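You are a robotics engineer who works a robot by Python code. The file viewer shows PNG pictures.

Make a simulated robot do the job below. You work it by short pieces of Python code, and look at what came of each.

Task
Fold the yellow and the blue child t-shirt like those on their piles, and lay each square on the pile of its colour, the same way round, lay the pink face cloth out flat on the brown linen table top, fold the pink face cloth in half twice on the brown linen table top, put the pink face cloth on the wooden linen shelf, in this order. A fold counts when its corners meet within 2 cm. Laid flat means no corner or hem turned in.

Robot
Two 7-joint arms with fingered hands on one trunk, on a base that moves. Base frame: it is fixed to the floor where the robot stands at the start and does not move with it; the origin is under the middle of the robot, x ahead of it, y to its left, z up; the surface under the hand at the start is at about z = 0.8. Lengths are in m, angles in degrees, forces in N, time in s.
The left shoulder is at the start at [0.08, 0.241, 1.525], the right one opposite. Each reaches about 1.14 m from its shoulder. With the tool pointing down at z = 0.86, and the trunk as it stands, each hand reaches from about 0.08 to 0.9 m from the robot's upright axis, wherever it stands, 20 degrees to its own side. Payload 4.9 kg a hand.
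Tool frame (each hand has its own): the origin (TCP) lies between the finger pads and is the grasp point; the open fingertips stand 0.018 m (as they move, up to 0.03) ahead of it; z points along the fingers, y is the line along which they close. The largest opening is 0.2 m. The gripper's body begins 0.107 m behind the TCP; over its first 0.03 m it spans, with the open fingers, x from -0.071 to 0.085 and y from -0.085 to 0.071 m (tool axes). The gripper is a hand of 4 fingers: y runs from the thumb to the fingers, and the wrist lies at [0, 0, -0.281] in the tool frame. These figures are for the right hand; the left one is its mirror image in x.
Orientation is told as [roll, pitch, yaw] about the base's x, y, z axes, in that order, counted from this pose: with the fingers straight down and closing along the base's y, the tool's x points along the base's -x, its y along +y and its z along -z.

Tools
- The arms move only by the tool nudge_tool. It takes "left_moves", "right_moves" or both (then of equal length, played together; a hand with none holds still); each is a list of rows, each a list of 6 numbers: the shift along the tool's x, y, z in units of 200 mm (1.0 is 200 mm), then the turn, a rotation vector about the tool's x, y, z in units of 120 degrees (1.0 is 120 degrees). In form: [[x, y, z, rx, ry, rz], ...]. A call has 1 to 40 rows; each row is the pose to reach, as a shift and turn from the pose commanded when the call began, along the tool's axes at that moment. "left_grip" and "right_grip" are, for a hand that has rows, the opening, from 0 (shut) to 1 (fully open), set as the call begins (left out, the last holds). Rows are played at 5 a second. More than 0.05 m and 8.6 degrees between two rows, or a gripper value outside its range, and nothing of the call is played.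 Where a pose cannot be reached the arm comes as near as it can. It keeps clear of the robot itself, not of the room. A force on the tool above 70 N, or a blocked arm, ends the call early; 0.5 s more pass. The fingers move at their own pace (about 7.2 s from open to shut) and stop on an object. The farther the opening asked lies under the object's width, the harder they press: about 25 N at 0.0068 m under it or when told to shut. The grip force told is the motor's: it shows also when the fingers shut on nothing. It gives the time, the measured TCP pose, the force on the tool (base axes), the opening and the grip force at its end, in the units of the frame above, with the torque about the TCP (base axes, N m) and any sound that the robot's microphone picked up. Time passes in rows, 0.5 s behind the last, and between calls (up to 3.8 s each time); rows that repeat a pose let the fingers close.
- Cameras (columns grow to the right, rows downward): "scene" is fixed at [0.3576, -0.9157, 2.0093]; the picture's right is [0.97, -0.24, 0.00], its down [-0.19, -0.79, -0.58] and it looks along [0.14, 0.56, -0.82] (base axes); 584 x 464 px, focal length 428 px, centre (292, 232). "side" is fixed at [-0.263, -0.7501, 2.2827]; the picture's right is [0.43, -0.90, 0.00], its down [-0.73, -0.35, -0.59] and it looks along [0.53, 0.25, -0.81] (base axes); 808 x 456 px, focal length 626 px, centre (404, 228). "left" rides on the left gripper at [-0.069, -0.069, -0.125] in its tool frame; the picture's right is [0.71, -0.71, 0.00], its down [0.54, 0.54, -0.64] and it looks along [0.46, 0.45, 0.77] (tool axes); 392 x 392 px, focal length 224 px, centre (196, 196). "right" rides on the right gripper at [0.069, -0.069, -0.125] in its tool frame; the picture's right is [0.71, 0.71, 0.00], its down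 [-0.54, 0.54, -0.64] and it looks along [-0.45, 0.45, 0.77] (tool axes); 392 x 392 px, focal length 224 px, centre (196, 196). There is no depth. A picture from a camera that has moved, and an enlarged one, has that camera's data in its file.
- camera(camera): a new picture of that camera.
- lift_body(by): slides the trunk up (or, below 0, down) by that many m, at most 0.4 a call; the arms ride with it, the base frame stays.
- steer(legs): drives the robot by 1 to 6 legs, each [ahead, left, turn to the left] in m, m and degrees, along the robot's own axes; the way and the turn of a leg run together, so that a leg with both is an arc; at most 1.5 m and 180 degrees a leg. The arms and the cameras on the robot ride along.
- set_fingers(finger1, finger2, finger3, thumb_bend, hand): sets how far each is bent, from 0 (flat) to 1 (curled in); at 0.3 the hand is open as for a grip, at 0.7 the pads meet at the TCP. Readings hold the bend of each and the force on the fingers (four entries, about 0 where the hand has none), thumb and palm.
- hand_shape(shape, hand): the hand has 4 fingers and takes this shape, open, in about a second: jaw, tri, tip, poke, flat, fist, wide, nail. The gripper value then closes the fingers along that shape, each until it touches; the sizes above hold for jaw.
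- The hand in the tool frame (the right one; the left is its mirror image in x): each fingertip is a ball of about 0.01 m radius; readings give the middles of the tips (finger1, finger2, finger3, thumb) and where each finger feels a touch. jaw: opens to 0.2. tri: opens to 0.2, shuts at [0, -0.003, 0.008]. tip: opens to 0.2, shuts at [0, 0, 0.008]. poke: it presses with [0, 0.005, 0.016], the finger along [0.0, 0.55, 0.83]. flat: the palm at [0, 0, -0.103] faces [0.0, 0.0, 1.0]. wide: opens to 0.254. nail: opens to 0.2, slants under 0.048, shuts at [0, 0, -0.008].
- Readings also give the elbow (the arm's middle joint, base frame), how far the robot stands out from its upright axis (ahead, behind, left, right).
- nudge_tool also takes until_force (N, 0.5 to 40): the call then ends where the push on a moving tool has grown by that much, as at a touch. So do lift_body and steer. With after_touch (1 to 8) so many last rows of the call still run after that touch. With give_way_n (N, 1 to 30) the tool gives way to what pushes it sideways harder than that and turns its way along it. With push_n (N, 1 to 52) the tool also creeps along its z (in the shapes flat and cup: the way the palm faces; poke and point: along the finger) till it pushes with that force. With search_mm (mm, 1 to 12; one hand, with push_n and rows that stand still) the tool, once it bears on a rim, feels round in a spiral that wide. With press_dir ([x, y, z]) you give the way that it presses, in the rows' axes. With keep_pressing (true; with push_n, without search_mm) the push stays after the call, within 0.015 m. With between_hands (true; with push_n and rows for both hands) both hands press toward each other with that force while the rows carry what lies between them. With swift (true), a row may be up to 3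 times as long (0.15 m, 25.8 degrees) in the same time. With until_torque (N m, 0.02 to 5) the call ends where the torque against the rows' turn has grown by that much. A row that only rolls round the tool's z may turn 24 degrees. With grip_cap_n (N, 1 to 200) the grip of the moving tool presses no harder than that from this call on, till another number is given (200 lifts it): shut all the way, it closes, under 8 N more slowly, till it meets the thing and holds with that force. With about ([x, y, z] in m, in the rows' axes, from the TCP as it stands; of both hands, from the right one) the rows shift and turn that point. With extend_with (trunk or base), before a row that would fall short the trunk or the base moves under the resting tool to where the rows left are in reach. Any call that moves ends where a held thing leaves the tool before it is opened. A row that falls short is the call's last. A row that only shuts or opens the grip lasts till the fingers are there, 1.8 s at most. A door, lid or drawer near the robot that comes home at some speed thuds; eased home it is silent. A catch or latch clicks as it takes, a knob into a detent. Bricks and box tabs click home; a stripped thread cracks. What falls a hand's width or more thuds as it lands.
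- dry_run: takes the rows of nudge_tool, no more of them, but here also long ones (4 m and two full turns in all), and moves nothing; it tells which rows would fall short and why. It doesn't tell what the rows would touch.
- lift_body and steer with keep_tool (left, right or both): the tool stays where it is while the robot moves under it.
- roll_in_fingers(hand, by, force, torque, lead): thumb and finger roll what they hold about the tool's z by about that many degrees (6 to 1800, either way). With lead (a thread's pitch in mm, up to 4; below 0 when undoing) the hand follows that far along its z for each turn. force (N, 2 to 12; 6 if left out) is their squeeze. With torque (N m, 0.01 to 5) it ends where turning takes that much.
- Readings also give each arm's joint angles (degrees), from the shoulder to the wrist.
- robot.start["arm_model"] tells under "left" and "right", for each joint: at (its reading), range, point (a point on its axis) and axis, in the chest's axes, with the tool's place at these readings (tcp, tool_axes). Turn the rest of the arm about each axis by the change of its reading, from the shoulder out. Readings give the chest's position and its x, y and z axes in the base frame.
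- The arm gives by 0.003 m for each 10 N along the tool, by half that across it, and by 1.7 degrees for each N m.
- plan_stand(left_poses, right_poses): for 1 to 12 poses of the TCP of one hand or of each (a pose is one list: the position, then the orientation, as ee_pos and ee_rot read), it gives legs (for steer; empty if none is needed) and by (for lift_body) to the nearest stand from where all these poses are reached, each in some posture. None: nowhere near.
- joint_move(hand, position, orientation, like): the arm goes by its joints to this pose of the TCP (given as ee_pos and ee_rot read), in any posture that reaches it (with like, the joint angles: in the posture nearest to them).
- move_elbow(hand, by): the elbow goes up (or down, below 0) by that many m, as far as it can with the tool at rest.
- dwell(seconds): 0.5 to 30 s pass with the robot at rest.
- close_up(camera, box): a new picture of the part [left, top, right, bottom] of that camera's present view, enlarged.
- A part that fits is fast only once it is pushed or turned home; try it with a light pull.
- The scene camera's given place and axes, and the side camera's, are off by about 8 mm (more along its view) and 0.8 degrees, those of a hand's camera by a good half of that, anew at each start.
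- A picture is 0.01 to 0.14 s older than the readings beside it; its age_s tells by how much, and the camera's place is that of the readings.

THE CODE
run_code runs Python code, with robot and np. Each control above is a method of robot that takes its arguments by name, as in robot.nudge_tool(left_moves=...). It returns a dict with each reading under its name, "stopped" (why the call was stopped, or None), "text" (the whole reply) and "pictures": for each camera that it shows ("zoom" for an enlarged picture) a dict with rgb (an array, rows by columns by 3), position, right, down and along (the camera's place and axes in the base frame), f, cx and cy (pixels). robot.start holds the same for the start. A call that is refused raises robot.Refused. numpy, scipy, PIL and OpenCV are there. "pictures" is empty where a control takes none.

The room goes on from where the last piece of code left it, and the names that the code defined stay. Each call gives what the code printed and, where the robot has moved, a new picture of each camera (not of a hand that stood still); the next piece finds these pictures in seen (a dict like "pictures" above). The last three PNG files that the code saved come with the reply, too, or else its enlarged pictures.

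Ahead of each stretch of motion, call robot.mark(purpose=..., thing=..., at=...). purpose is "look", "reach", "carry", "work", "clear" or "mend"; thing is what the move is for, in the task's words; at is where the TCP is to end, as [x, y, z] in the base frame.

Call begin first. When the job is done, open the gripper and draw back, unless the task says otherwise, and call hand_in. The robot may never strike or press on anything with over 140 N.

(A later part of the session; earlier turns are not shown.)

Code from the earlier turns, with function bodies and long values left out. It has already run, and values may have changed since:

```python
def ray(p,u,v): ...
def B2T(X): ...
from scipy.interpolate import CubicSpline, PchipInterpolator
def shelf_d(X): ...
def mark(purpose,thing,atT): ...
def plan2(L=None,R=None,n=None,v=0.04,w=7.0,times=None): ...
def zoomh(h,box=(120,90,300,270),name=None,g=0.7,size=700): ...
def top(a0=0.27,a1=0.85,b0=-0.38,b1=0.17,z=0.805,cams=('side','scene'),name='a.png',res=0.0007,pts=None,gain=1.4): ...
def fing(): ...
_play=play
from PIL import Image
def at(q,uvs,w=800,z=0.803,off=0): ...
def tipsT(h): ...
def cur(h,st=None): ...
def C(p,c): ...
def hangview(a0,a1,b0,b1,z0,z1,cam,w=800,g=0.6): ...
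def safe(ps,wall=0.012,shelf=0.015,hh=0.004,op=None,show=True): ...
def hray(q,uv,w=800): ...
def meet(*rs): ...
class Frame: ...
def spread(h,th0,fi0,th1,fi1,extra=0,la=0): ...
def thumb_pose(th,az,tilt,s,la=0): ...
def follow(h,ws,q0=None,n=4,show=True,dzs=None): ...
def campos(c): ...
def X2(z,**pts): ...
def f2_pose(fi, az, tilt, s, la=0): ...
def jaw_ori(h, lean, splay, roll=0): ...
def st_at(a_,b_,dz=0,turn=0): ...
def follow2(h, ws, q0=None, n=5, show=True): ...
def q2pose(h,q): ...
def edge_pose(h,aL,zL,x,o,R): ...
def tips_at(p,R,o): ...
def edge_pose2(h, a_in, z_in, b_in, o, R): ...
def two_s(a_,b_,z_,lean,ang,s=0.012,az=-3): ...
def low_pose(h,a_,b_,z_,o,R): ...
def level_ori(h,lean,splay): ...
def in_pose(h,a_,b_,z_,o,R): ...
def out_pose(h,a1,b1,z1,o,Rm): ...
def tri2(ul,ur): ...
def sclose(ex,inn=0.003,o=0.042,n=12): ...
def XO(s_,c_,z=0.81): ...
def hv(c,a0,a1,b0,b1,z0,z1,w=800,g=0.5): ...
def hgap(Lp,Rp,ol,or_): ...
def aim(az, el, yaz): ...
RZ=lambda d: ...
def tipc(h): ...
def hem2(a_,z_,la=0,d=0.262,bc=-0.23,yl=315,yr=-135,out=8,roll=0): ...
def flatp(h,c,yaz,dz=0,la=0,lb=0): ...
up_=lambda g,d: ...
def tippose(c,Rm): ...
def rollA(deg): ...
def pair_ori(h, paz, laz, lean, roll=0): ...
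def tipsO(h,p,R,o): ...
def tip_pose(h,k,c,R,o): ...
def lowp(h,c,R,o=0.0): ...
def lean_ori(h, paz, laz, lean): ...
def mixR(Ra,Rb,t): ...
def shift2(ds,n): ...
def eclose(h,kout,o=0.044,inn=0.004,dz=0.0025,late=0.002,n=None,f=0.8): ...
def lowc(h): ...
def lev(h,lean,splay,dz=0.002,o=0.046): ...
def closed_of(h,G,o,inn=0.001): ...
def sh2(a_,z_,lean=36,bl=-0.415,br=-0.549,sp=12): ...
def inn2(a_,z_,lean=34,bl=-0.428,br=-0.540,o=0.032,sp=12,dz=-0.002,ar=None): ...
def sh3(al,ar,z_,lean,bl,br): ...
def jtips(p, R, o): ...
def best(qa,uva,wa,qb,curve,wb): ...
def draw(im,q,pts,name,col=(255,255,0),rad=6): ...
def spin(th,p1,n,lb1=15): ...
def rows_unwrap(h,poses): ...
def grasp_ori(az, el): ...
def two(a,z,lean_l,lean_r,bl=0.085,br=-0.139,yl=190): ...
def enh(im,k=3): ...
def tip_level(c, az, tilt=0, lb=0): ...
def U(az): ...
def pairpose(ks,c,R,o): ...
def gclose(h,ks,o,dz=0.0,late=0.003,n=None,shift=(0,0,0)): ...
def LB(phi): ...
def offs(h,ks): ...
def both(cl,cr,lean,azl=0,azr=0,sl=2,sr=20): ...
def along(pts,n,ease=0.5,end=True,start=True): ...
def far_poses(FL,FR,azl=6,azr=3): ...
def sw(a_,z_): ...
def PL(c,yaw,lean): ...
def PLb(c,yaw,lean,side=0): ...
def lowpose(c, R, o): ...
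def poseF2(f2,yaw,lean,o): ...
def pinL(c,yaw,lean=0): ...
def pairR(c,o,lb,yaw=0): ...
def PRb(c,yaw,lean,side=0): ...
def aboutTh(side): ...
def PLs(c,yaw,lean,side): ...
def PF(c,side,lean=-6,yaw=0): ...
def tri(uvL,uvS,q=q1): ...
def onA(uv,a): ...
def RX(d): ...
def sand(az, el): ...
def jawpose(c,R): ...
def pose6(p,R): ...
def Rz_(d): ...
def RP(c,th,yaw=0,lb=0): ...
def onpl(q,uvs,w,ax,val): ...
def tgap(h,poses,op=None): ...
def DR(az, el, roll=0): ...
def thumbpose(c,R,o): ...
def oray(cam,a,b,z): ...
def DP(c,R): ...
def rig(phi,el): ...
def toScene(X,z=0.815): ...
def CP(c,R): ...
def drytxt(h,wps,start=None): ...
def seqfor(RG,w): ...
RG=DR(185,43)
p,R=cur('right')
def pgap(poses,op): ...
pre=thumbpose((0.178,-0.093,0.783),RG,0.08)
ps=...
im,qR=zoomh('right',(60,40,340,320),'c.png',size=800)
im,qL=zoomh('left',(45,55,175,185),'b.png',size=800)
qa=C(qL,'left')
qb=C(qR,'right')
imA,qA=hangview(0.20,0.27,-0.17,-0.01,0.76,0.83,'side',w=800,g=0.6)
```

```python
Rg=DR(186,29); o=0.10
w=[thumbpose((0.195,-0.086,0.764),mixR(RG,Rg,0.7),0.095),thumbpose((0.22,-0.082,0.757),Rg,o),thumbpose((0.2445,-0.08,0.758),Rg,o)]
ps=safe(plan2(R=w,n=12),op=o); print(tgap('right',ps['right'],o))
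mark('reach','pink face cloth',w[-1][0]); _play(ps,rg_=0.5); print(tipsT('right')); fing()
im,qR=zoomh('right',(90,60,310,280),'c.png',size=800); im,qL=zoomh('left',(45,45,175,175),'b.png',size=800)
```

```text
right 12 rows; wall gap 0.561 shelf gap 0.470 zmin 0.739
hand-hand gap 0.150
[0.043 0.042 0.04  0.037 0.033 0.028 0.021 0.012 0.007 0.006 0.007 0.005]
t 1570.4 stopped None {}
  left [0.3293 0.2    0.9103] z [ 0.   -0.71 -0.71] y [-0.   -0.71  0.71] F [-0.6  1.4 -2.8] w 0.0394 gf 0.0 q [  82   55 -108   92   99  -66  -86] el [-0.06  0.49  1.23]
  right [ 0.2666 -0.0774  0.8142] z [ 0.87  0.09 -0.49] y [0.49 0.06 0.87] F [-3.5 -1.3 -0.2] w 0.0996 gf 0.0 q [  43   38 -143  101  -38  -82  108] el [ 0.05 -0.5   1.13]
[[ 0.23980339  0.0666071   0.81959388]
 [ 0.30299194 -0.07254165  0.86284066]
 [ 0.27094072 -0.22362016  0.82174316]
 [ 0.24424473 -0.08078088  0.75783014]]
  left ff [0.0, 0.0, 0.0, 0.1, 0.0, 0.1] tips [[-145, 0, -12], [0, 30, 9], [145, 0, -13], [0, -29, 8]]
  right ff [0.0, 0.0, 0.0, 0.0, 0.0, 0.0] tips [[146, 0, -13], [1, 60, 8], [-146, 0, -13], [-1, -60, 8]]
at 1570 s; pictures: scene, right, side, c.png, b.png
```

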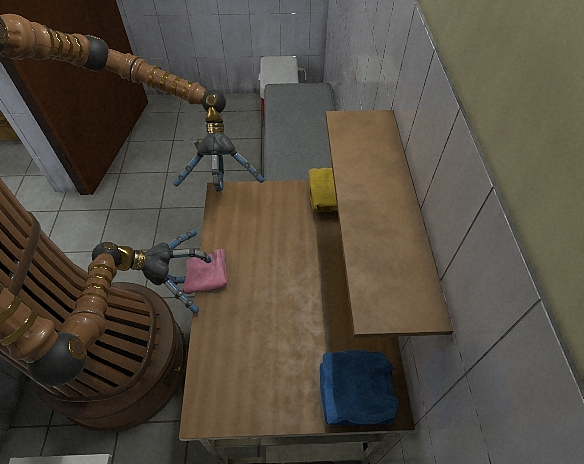

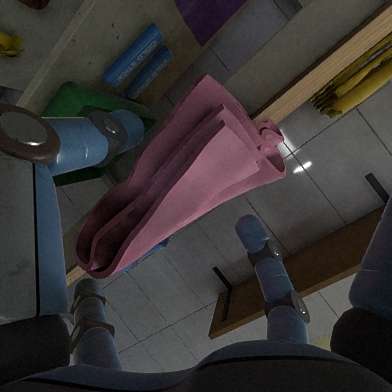

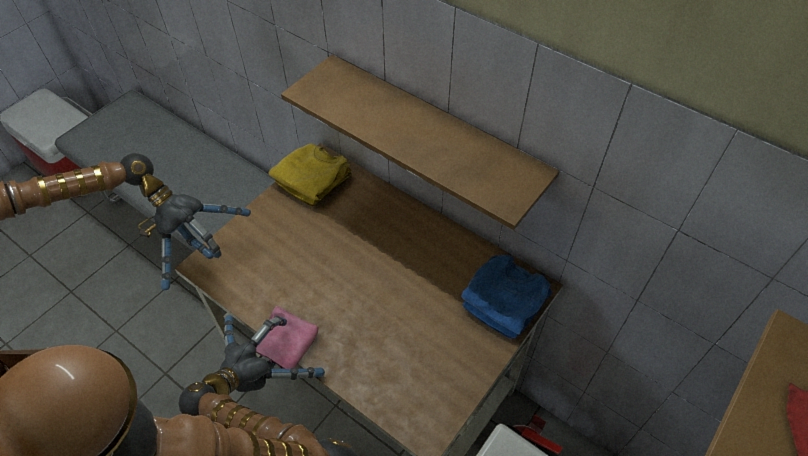

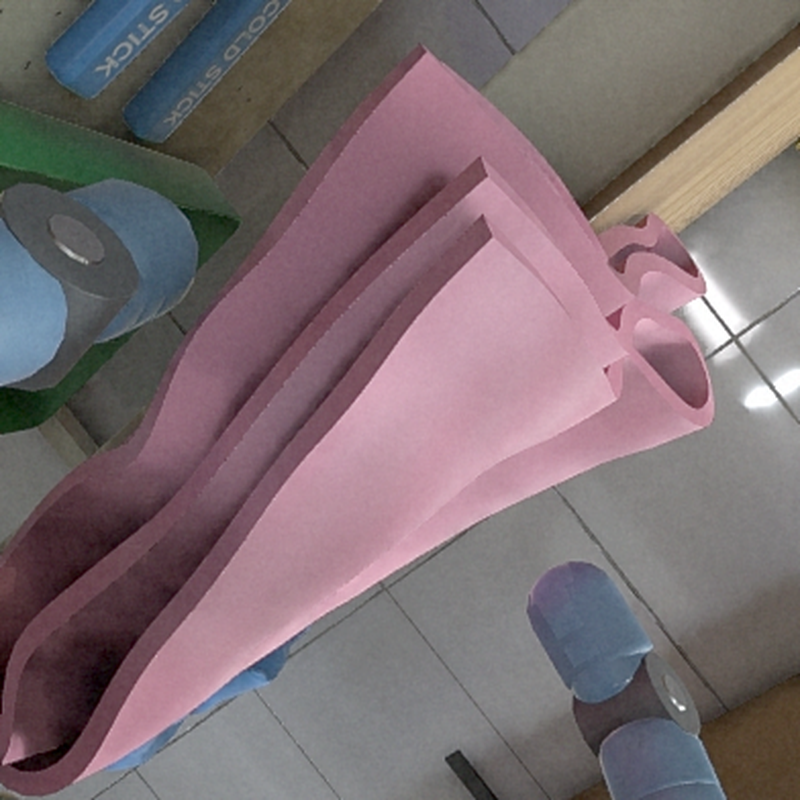

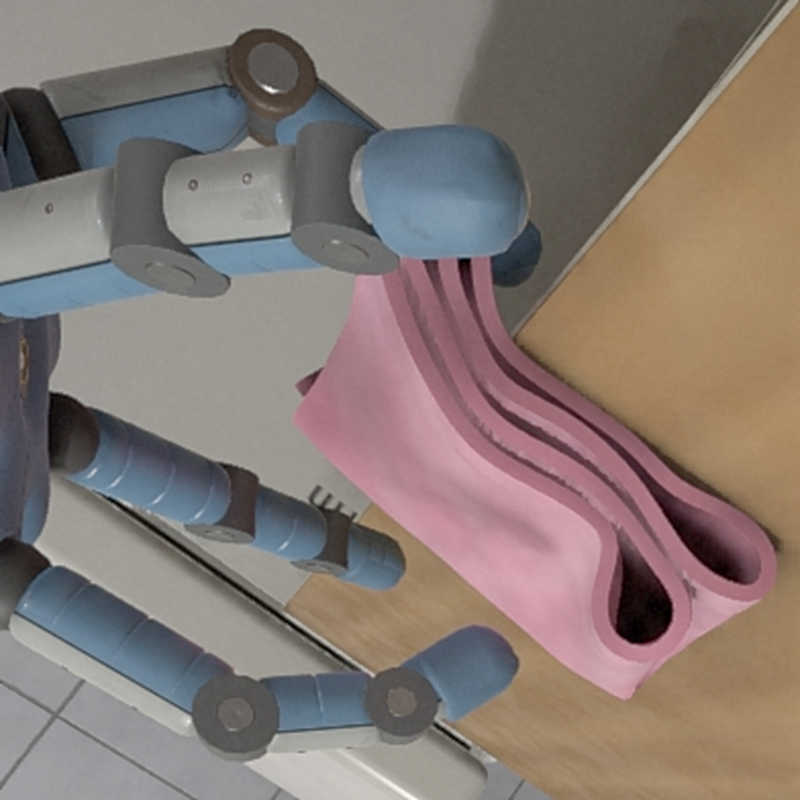

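```python
tp=PchipInterpolator([0,2.5,5,7.5,10],[[0.2443,-0.0805,0.758],[0.244,-0.0805,0.772],[0.241,-0.0805,0.786],[0.240,-0.0805,0.797],[0.241,-0.0805,0.806]])
rows=[thumbpose(tp(i),Rg,max(0.05,0.10-0.028*(0.2*i+0.2))) for i in range(1,11)]
_play({'right':rows},rg_=0.25); print(tipsT('right'))
im,qR=zoomh('right',(70,40,310,280),'c.png',size=800); im,qL=zoomh('left',(45,55,175,185),'b.png',size=800)
qs=top(0.16,0.44,-0.24,0.08,z=0.82,res=0.0004)
```

```text
t 1572.8 stopped None {}
  left [0.3293 0.2    0.9103] z [ 0.   -0.71 -0.71] y [-0.   -0.71  0.71] F [-0.1  1.1 -2.9] w 0.0394 gf 0.1 q [  82   55 -108   92   99  -66  -86] el [-0.06  0.49  1.23]
  right [ 0.2512 -0.0796  0.8408] z [ 0.87  0.09 -0.48] y [0.48 0.05 0.87] F [-2.9 -1.4 -3.4] w 0.0502 gf 0.1 q [  44   39 -144  106  -38  -86  107] el [ 0.06 -0.51  1.13]
[[ 0.22573357  0.06157051  0.84735325]
 [ 0.27334544 -0.07708704  0.86550192]
 [ 0.25872053 -0.22212687  0.84504101]
 [ 0.24162598 -0.08037264  0.80611631]]
at 1573 s; pictures: scene, right, side, c.png, b.png, a.png
```

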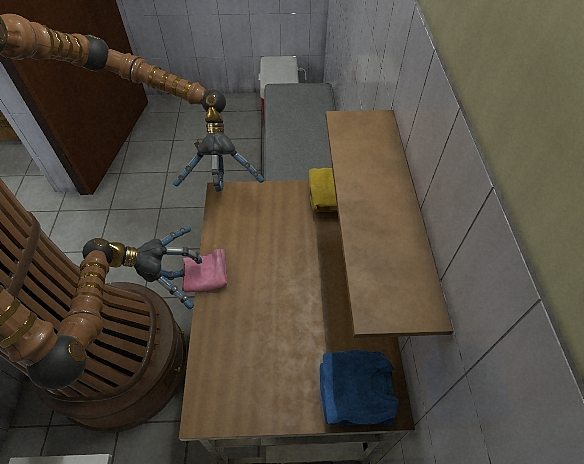

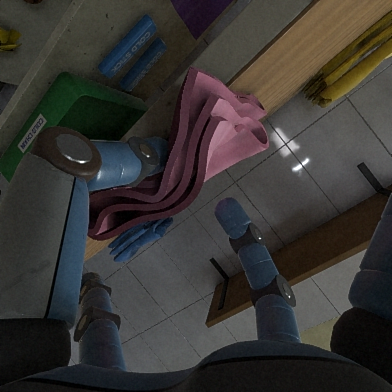

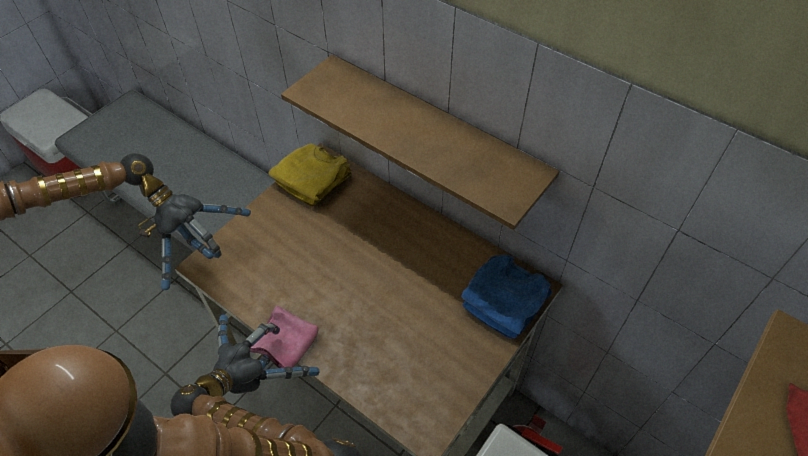

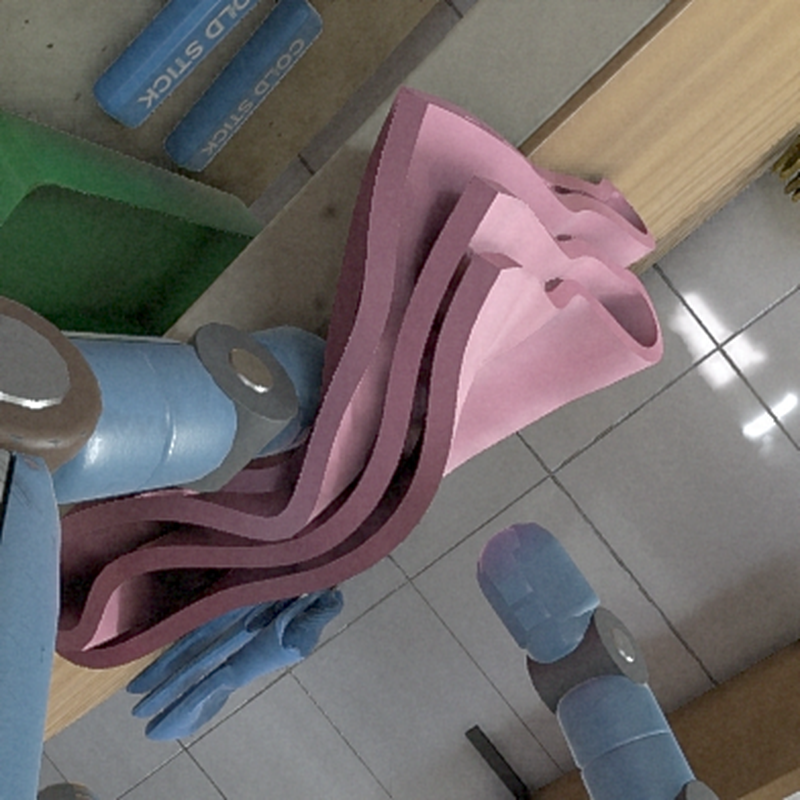

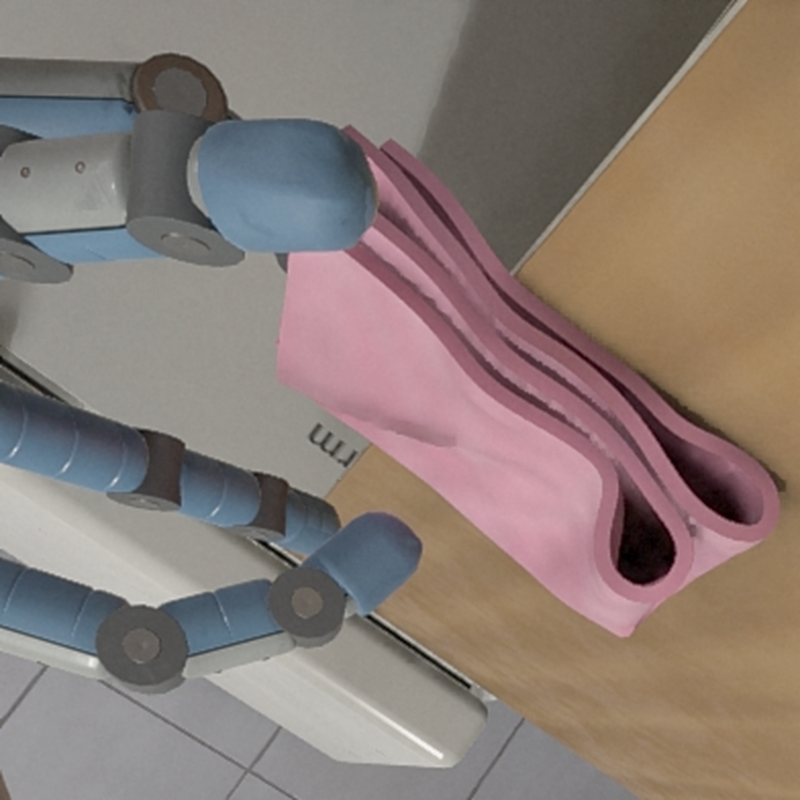

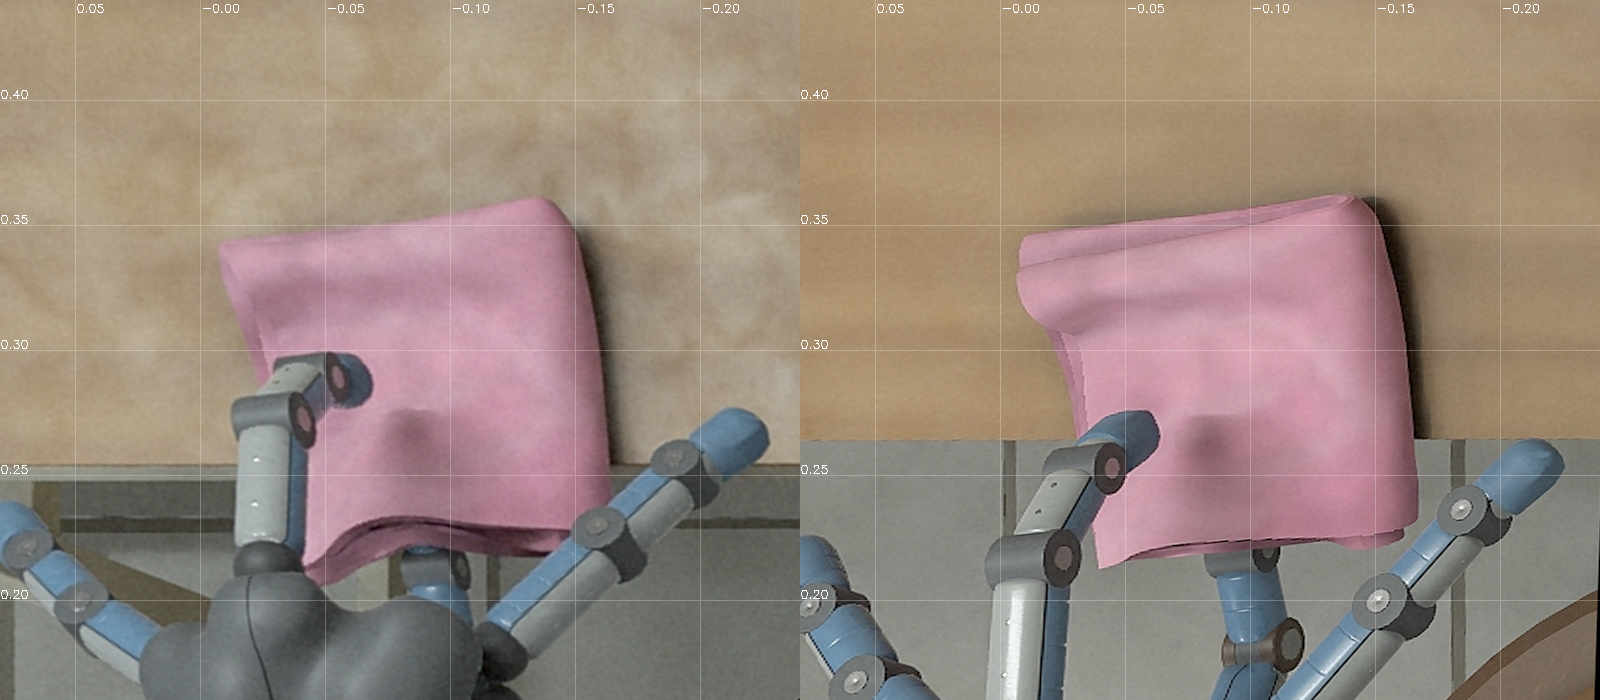

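```python
t0=tipsT('right')[3]
rows=[thumbpose(t0+np.array([0.0015,0,0.008])*min(1,i/7),Rg,max(0.004,0.05-0.028*(0.2*i+0.2))) for i in range(1,12)]
_play({'right':rows},rg_=0.0,grip_cap_n=8); print(tipsT('right')); fing()
im,qR=zoomh('right',(70,40,310,280),'c.png',size=800); im,qL=zoomh('left',(45,55,175,185),'b.png',size=800)
qs=top(0.16,0.44,-0.24,0.08,z=0.82,res=0.0004)
```

```text
t 1575.6 stopped None {}
  left [0.3293 0.2    0.9103] z [ 0.   -0.71 -0.71] y [-0.   -0.71  0.71] F [-0.1  1.1 -2.9] w 0.0394 gf 0.1 q [  82   55 -108   92   99  -66  -86] el [-0.06  0.49  1.23]
  right [ 0.2418 -0.0802  0.8282] z [ 0.87  0.09 -0.48] y [0.48 0.05 0.88] F [-1.5 -0.8 -1.1] w 0.0 gf 7.9 q [  44   38 -146  104  -40  -86  108] el [ 0.05 -0.5   1.13]
[[ 0.22896542  0.0471975   0.8279009 ]
 [ 0.25903356 -0.07863539  0.8367157 ]
 [ 0.25557082 -0.2066129   0.82796888]
 [ 0.24603819 -0.07968359  0.81455511]]
  left ff [0.0, 0.0, 0.0, 0.0, 0.0, 0.0] tips [[-145, 0, -12], [0, 30, 9], [145, 0, -13], [0, -29, 8]]
  right ff [0.1, 0.0, 0.1, 0.0, 0.1, 0.1] tips [[128, 0, 1], [0, 16, 11], [-127, 0, 0], [0, -10, 10]]
at 1576 s; pictures: scene, right, side, c.png, b.png, a.png
```

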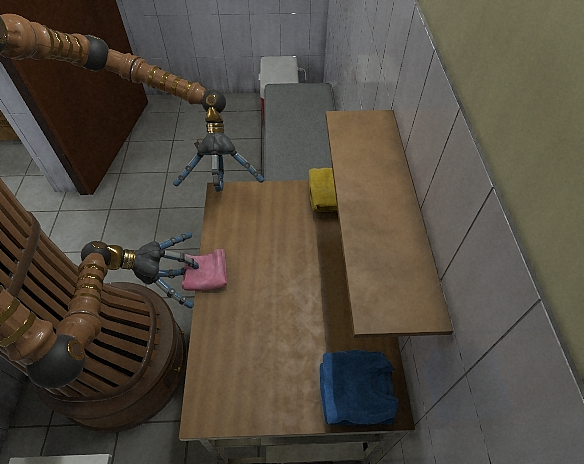

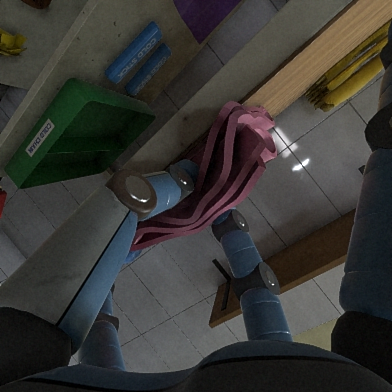

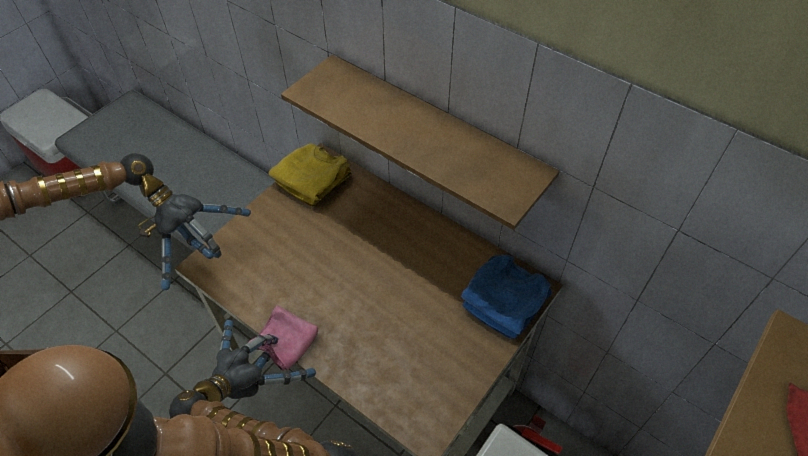

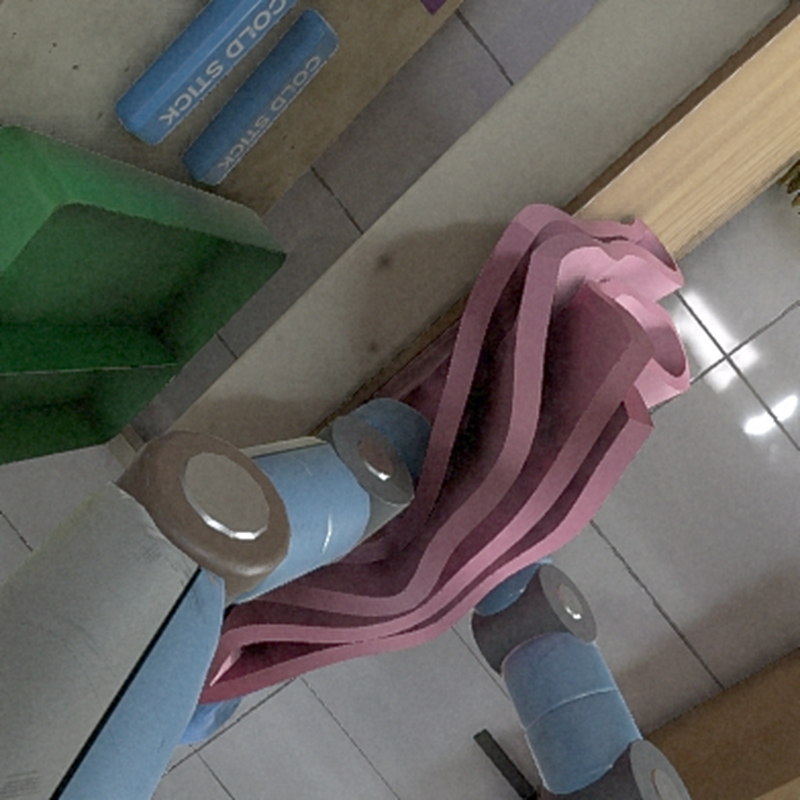

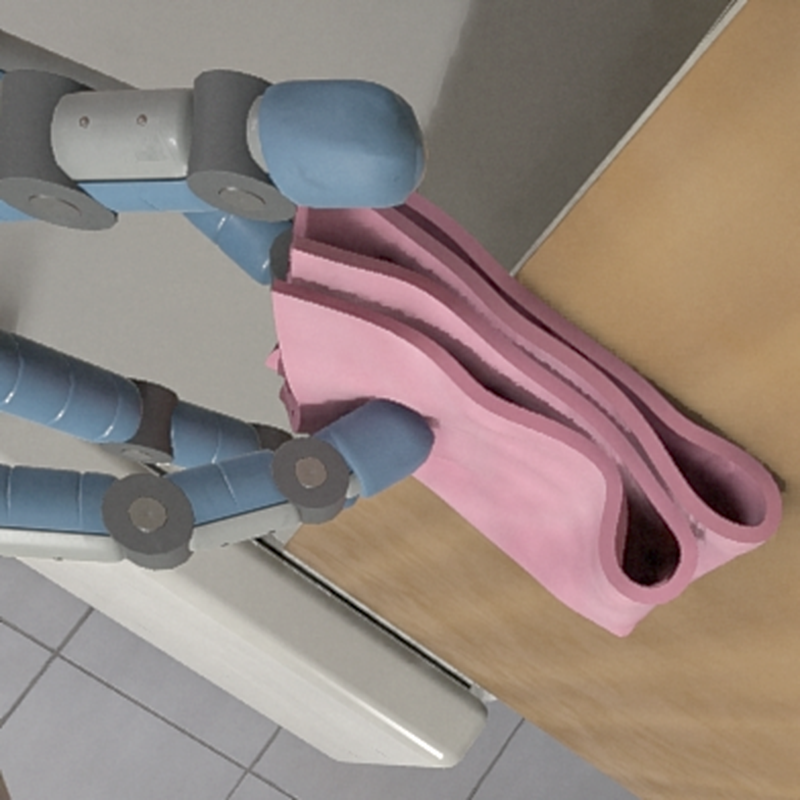

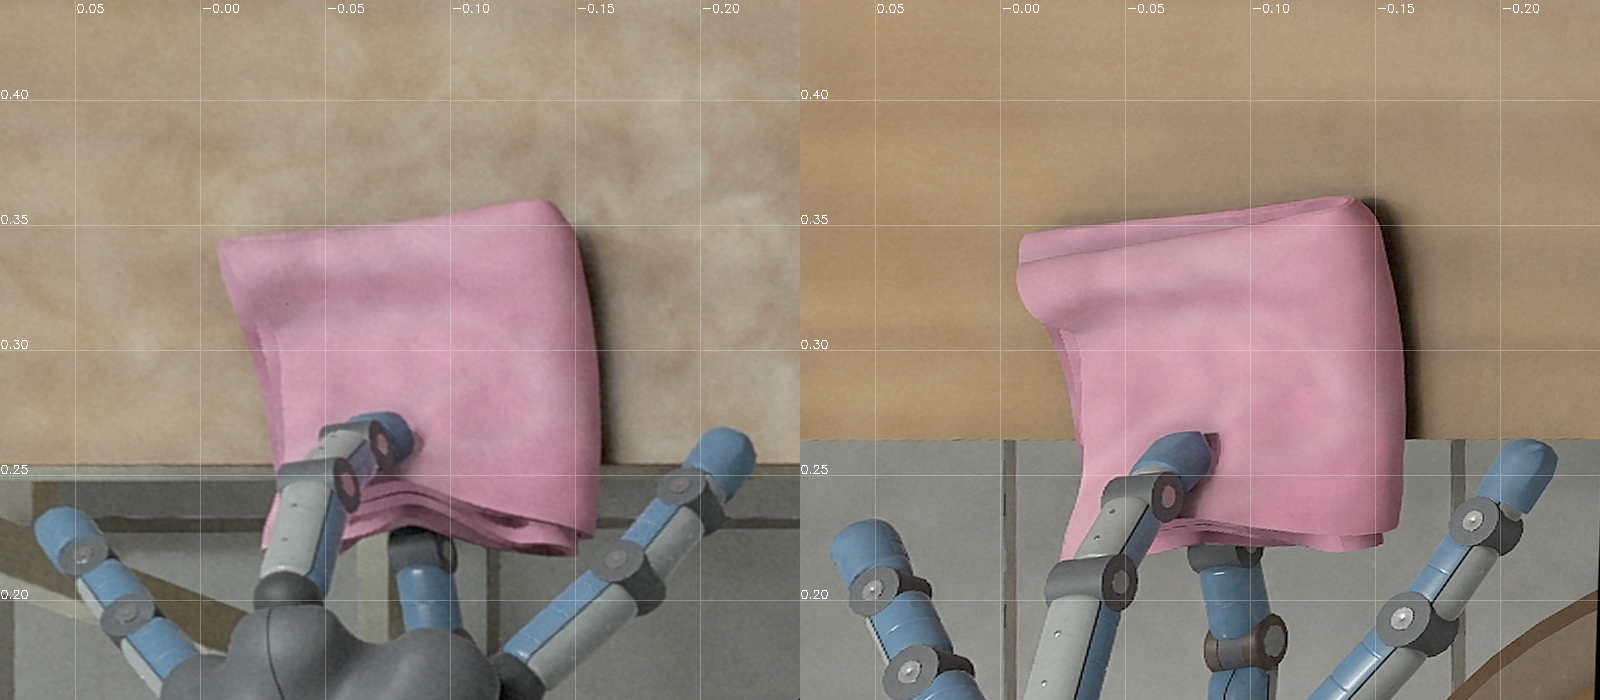

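```python
oc4=np.array([0,0.003,0.0105])
def HP(c,az,el): R=DR(az,el); return (np.array(c,float)-R@oc4,R)
wp=[HP((0.259,-0.0785,0.862),186,37),HP((0.281,-0.076,0.897),186,45),HP((0.308,-0.074,0.928),186,50),HP((0.325,-0.073,0.965),185,50)]
ps=safe(plan2(R=wp,v=0.014,w=6)); print(len(ps['right']))
mark('carry','pink face cloth',np.array([0.73,-0.1,1.24])); _play(ps); fing()
im,qR=zoomh('right',(40,20,340,320),'c.png',size=800); im,qL=zoomh('left',(60,100,260,300),'b.png',size=800)
imA,qA=hangview(0.26,0.40,-0.18,0.03,0.80,1.0,'side',w=800,g=0.7); imB,qB=hangview(0.26,0.40,-0.18,0.03,0.80,1.0,'scene',w=600,g=0.7)
H=max(imA.shape[0],imB.shape[0]); Image.fromarray(np.hstack([np.pad(x,((0,H-x.shape[0]),(0,0),(0,0))) for x in(imA,imB)])).save('a.png')
```

```text
right 15 rows; wall gap 0.521 shelf gap 0.350 zmin 0.787
hand-hand gap 0.082
15
t 1579.0 stopped None {}
  left [0.3293 0.2001 0.9102] z [ 0.   -0.71 -0.71] y [-0.   -0.71  0.71] F [-0.1  1.2 -2.9] w 0.0394 gf 0.0 q [  82   55 -108   92   99  -66  -86] el [-0.06  0.49  1.23]
  right [ 0.3149 -0.0739  0.971 ] z [ 0.64  0.05 -0.76] y [0.76 0.07 0.64] F [-1.3 -0.8 -1.4] w 0.0 gf 8.1 q [  43   44 -118  124   -2  -92   81] el [ 0.1  -0.52  1.17]
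  left ff [0.0, 0.1, 0.1, 0.1, 0.0, 0.0] tips [[-145, 0, -12], [0, 30, 9], [145, 0, -13], [0, -29, 8]]
  right ff [0.1, 0.0, 0.0, 0.1, 0.0, 0.0] tips [[116, 0, 6], [0, 16, 11], [-115, 0, 6], [0, -11, 11]]
at 1580 s; pictures: scene, right, side, c.png, b.png, a.png
```

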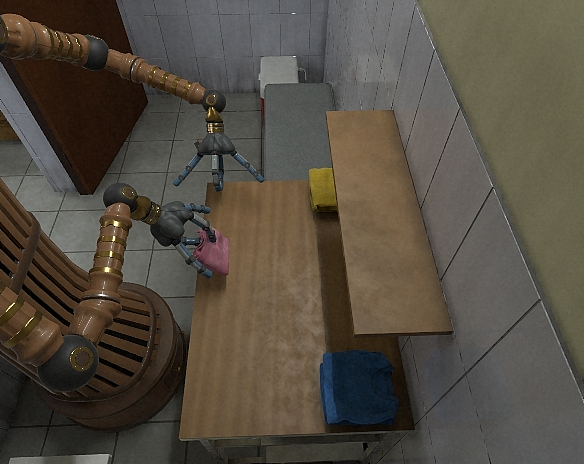

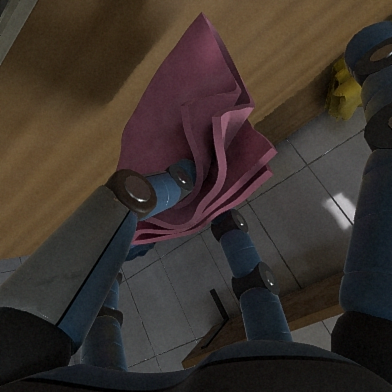

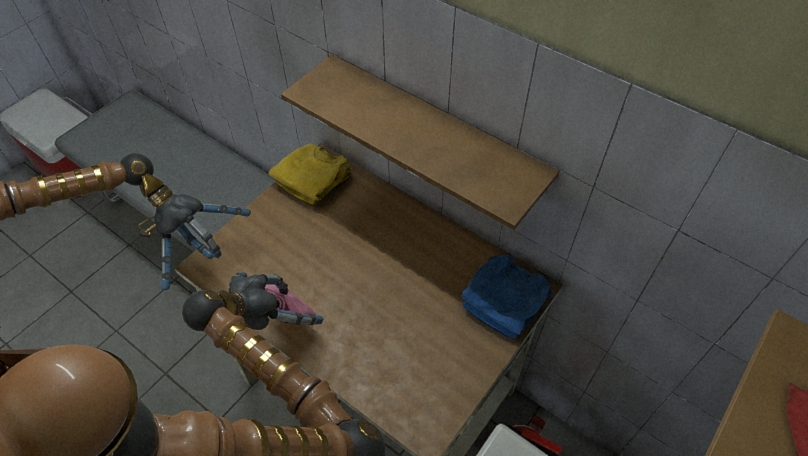

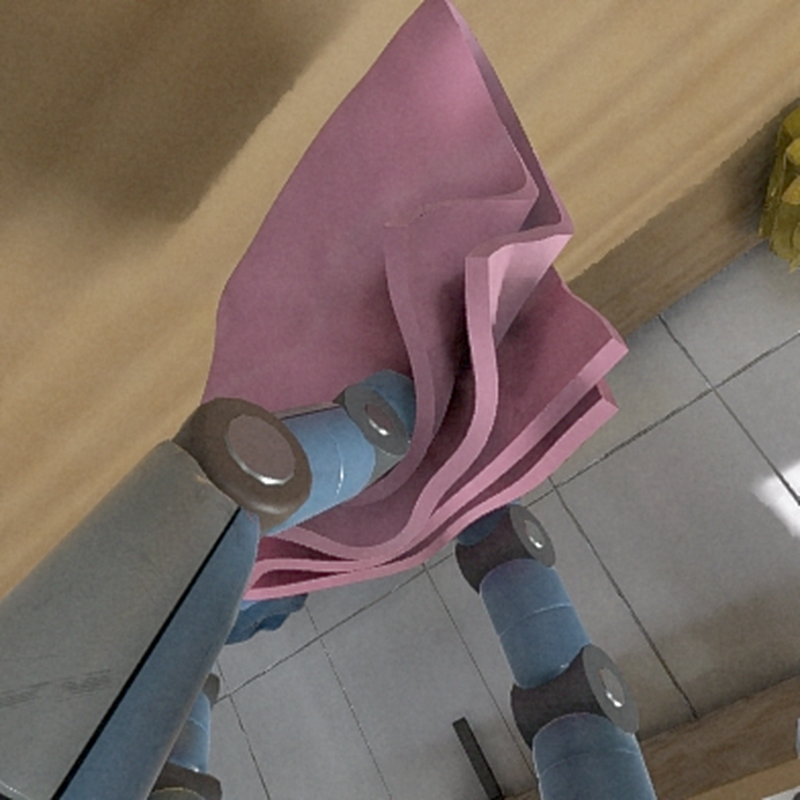

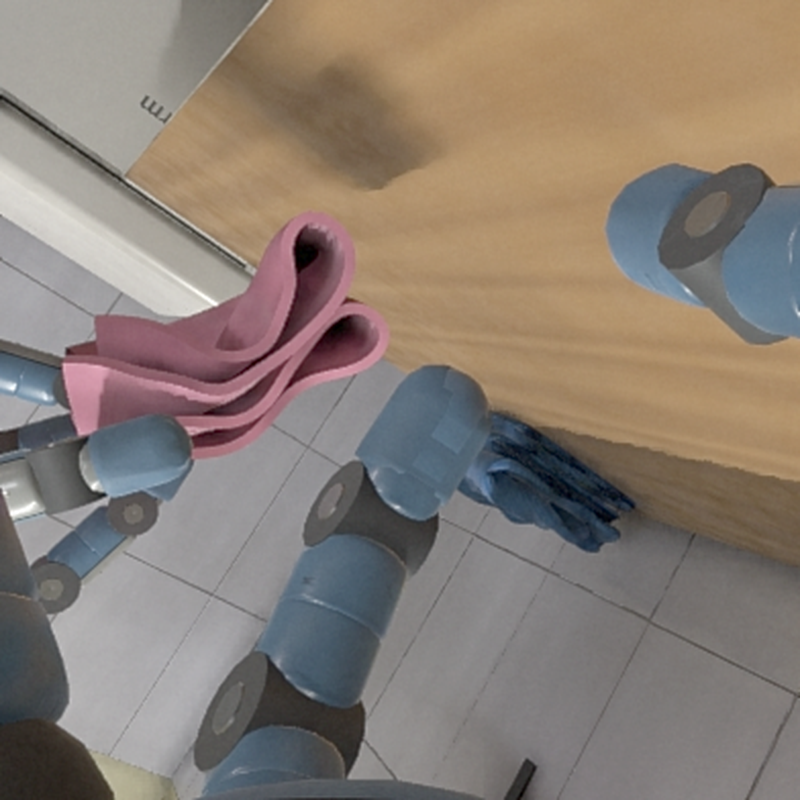

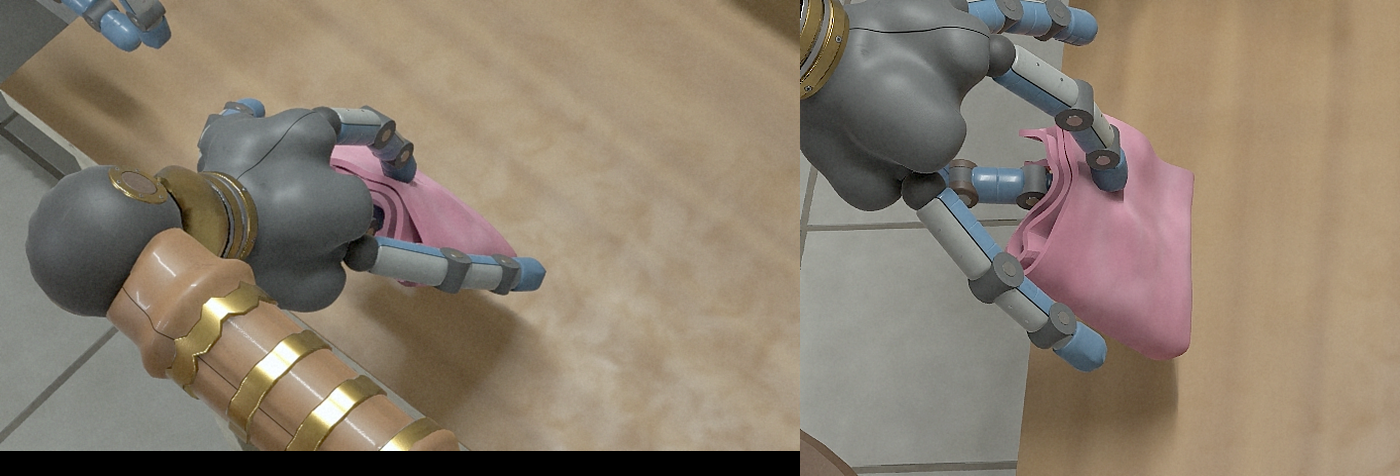

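```python
qa=C(qL,'left'); qb=C(qR,'right'); pc=cur('right')[0]+cur('right')[1]@oc4; print('pinch',pc.round(4))
X=meet(hray(qa,(312,213)),hray(qb,(437,-8))); print('lower nose L',X,X[0]-pc)
print('upper nose',onpl(qa,[(388,330)],800,1,-0.025)-pc)
X=meet(hray(qa,(97,316)),hray(qb,(390,224))); print('bottom corner',X,X[0]-pc)
X=meet(hray(qa,(66,349)),hray(qb,(470,257))); print('second corner',X,X[0]-pc)
sB=qB['rgb'].shape[1]/600
def rayq(q,uv,w): 
    s=q['rgb'].shape[1]/w; o,d=ray(q,uv[0]*s,uv[1]*s); return B2T(o),B2T(d)
for z in(0.86,0.87,0.88): 
    o,d=rayq(qB,(370,355),600); print('closed corner',z,(o+d*(z-o[2])/d[2]-pc).round(3))
qs=top(0.62,0.92,-0.5,0.25,z=1.202,res=0.001,gain=1.2)
```

```text
pinch [ 0.3239 -0.0731  0.9649]
lower nose L (array([ 0.3134, -0.0035,  0.8653]), [0.0015, 0.0015]) [-0.01052843  0.06959102 -0.09960071]
upper nose [[ 0.04547157  0.04809102 -0.08490071]]
bottom corner (array([ 0.2756, -0.0388,  0.9396]), [0.0013, 0.0013]) [-0.04832843  0.03429102 -0.02530071]
second corner (array([ 0.2738, -0.0294,  0.9569]), [0.0024, 0.0024]) [-0.05012843  0.04369102 -0.00800071]
closed corner 0.86 [ 0.035 -0.059 -0.105]
closed corner 0.87 [ 0.037 -0.065 -0.095]
closed corner 0.88 [ 0.038 -0.071 -0.085]
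at 1580 s; pictures: a.png
```

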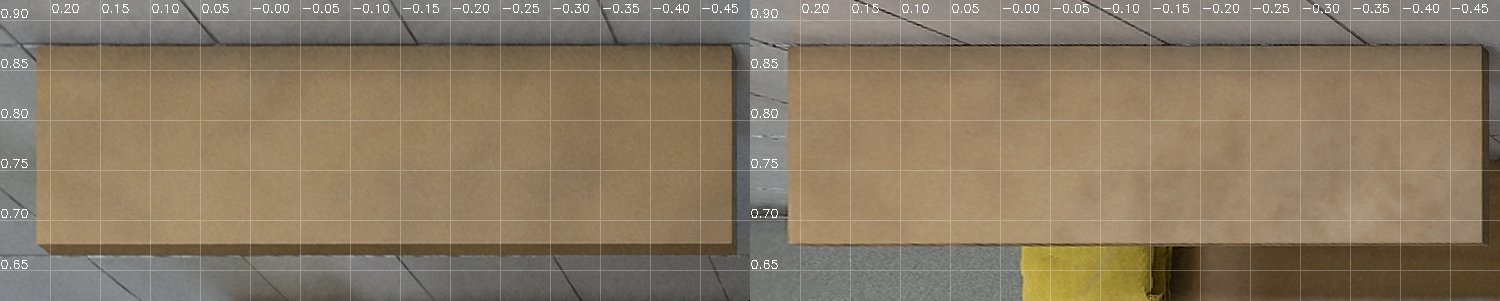

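```python
wp=[HP((0.39,-0.09,1.13),182,48),HP((0.51,-0.12,1.305),178,45),HP((0.655,-0.145,1.36),174,42),HP((0.775,-0.16,1.345),172,40)]
ps=safe(plan2(R=wp,n=30))
cl=np.array([[p_+R_@oc4+np.array(d) for d in([0.06,0,-0.11],[0,0,-0.11])] for p_,R_ in ps['right']]).reshape(-1,3); print('cloth-shelf gap',shelf_d(cl).min().round(3))
mark('carry','pink face cloth',np.array([0.72,-0.16,1.24])); _play(ps); fing()
im,qR=zoomh('right',(40,0,340,300),'c.png',size=800)
imA,qA=hangview(0.68,0.88,-0.28,-0.04,1.2,1.38,'side',w=800,g=0.8); imB,qB=hangview(0.68,0.88,-0.28,-0.04,1.2,1.38,'scene',w=800,g=0.8)
Image.fromarray(imA).save('a.png'); Image.fromarray(imB).save('b.png')
```

```text
right 30 rows; wall gap 0.079 shelf gap 0.108 zmin 0.953
hand-hand gap 0.085
cloth-shelf gap 0.029
t 1586.8 stopped None {}
  left [0.3294 0.2    0.9103] z [ 0.   -0.71 -0.71] y [-0.   -0.71  0.71] F [-0.2  1.4 -2.6] w 0.0394 gf 0.1 q [  83   55 -108   93   99  -66  -86] el [-0.06  0.49  1.23]
  right [ 0.7655 -0.1608  1.3495] z [ 0.76 -0.1  -0.64] y [ 0.64 -0.09  0.77] F [-2.6 -1.9 -0.2] w 0.0 gf 8.1 q [ 18  74 -64  79  25 -84  55] el [ 0.28 -0.44  1.4 ]
  left ff [0.0, 0.0, 0.0, 0.0, 0.0, 0.0] tips [[-145, 0, -12], [0, 30, 9], [145, 0, -13], [0, -29, 8]]
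  right ff [0.1, 0.0, 0.1, 0.1, 0.1, 0.1] tips [[116, 0, 6], [0, 16, 11], [-115, 0, 6], [1, -10, 10]]
at 1587 s; pictures: scene, right, side, c.png, a.png, b.png
```

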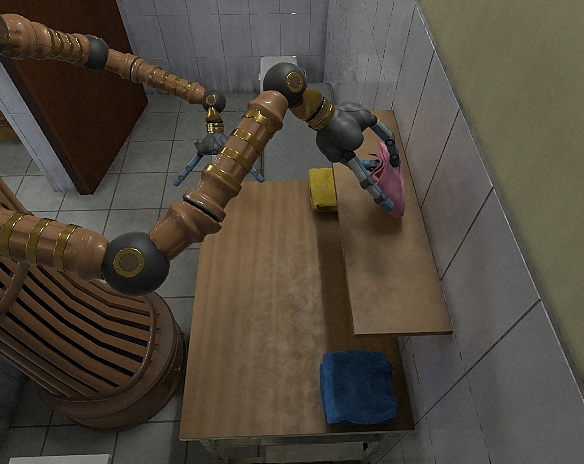

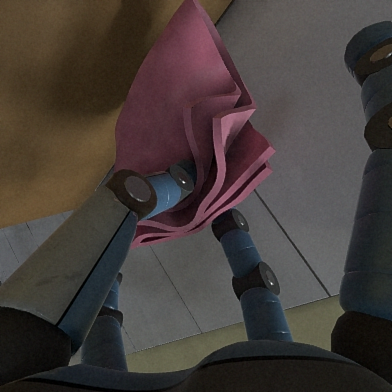

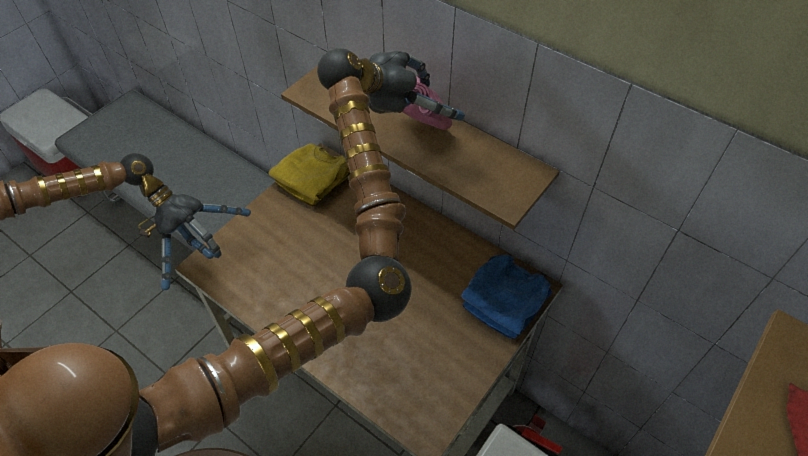

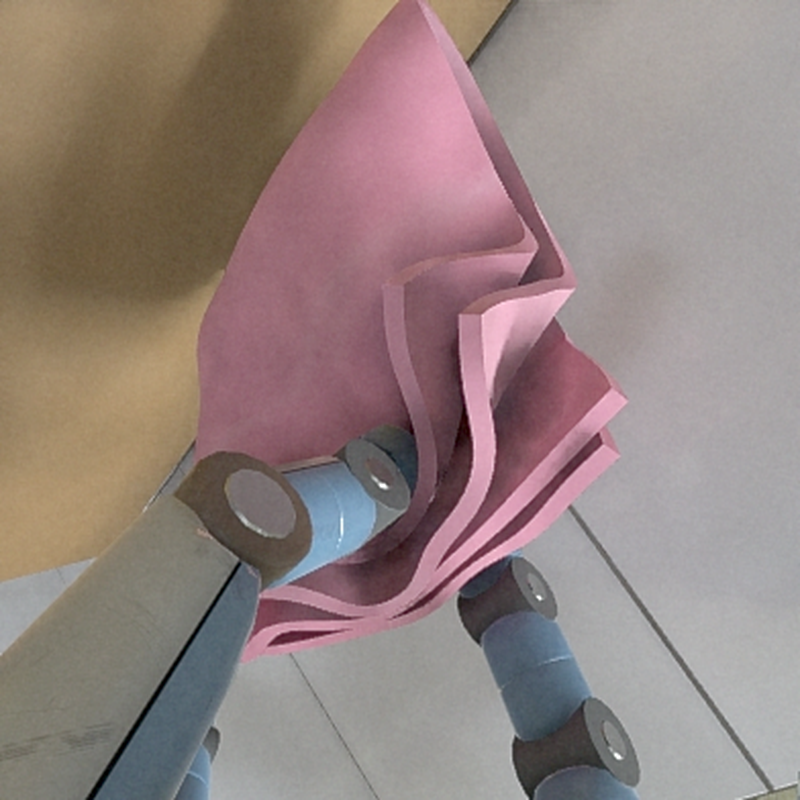

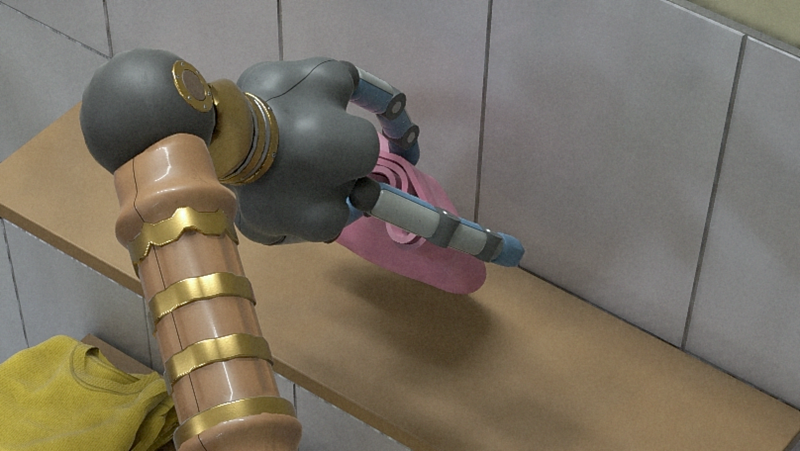

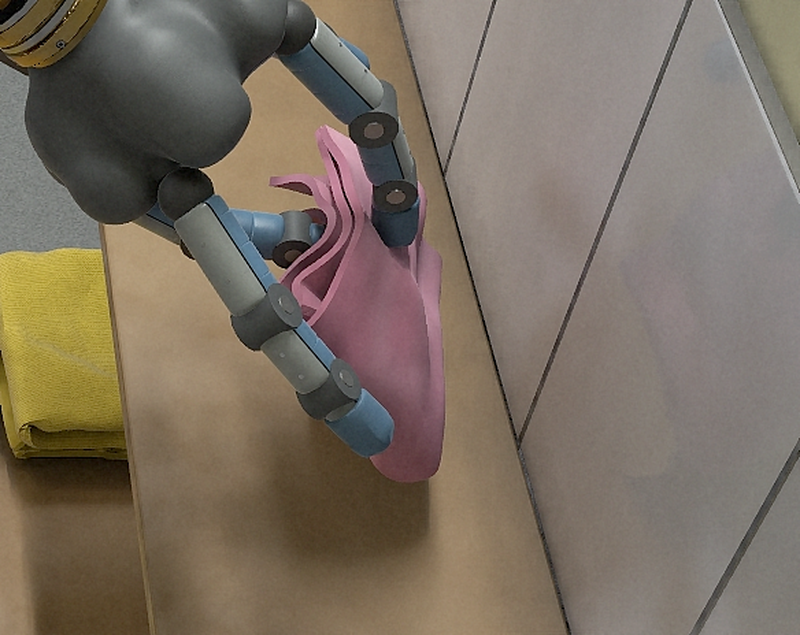

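```python
qb=C(qR,'right'); pc=cur('right')[0]+cur('right')[1]@oc4; print('pinch',pc.round(4))
print('wall foot (right cam)',at(qb,[(470,66),(519,0),(145,510),(193,440)],800,1.202),'shelf end',at(qb,[(0,580),(100,558)],800,1.202))
def atz(q,uv,w,z): o,d=rayq(q,uv,w); return (o+d*(z-o[2])/d[2]).round(4)
print('upper nose',atz(qB,(441,255),800,1.26),'closed',atz(qB,(441,460),800,1.25), meet(rayq(qB,(415,480),800),rayq(qA,(470,292),800)))
print('lower nose',meet(hray(qb,(412,-8)),rayq(qA,(332,238),800)))
print('finger2 tip by scene/side',meet(rayq(qB,(400,228),800),rayq(qA,(408,153),800)),tipsT('right')[1].round(4))
```

```text
pinch [ 0.7754 -0.1622  1.345 ]
wall foot (right cam) [[ 0.8789 -0.1     1.202 ]
 [ 0.8797 -0.0742  1.202 ]
 [ 0.8726 -0.4239  1.202 ]
 [ 0.8716 -0.3431  1.202 ]] shelf end [[ 0.7939 -0.4786  1.202 ]
 [ 0.862  -0.4863  1.202 ]]
upper nose [ 0.8385 -0.0884  1.26  ] closed [ 0.8164 -0.2154  1.25  ] (array([ 0.8101, -0.2083,  1.2244]), [0.001, 0.001])
lower nose (array([ 0.7857, -0.0911,  1.2381]), [0.0039, 0.0039])
finger2 tip by scene/side (array([ 0.7852, -0.1636,  1.3562]), [0.0014, 0.0014]) [ 0.7841 -0.1637  1.3548]
at 1587 s; pictures: none, as the robot has not moved
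```

```python
wp=[HP((0.810,-0.16,1.33),172,39),HP((0.817,-0.16,1.314),172,39),HP((0.808,-0.16,1.306),173,39),HP((0.789,-0.16,1.301),174,40),HP((0.765,-0.16,1.287),176,40)]
ps=safe(plan2(R=wp,v=0.008,w=5),shelf=0.002)
_play(ps); fing()
im,qR=zoomh('right',(40,0,340,300),'c.png',size=800)
imA,qA=hangview(0.68,0.88,-0.28,-0.04,1.2,1.33,'side',w=800,g=0.8); imB,qB=hangview(0.68,0.88,-0.28,-0.04,1.2,1.33,'scene',w=800,g=0.8)
Image.fromarray(imA).save('a.png'); Image.fromarray(imB).save('b.png')
```

```text
right 18 rows; wall gap 0.038 shelf gap 0.050 zmin 1.256
hand-hand gap 0.467
t 1591.9 stopped None {}
  left [0.3294 0.1999 0.9104] z [ 0.   -0.71 -0.71] y [-0.   -0.71  0.71] F [-0.2  1.3 -2.6] w 0.0394 gf 0.1 q [  83   55 -108   93   99  -66  -86] el [-0.06  0.49  1.23]
  right [ 0.754  -0.1595  1.2917] z [ 0.76 -0.05 -0.64] y [ 0.64 -0.05  0.77] F [-1.  -3.  -0.9] w 0.0 gf 8.5 q [ 21  69 -66  83  24 -79  54] el [ 0.26 -0.46  1.36]
  left ff [0.0, 0.0, 0.0, 0.0, 0.0, 0.0] tips [[-145, 0, -12], [0, 30, 9], [145, 0, -13], [0, -29, 8]]
  right ff [0.0, 0.1, 0.0, 0.0, 0.1, 0.1] tips [[116, 0, 6], [0, 16, 11], [-115, 0, 6], [1, -10, 10]]
at 1592 s; pictures: scene, right, side, c.png, a.png, b.png
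```

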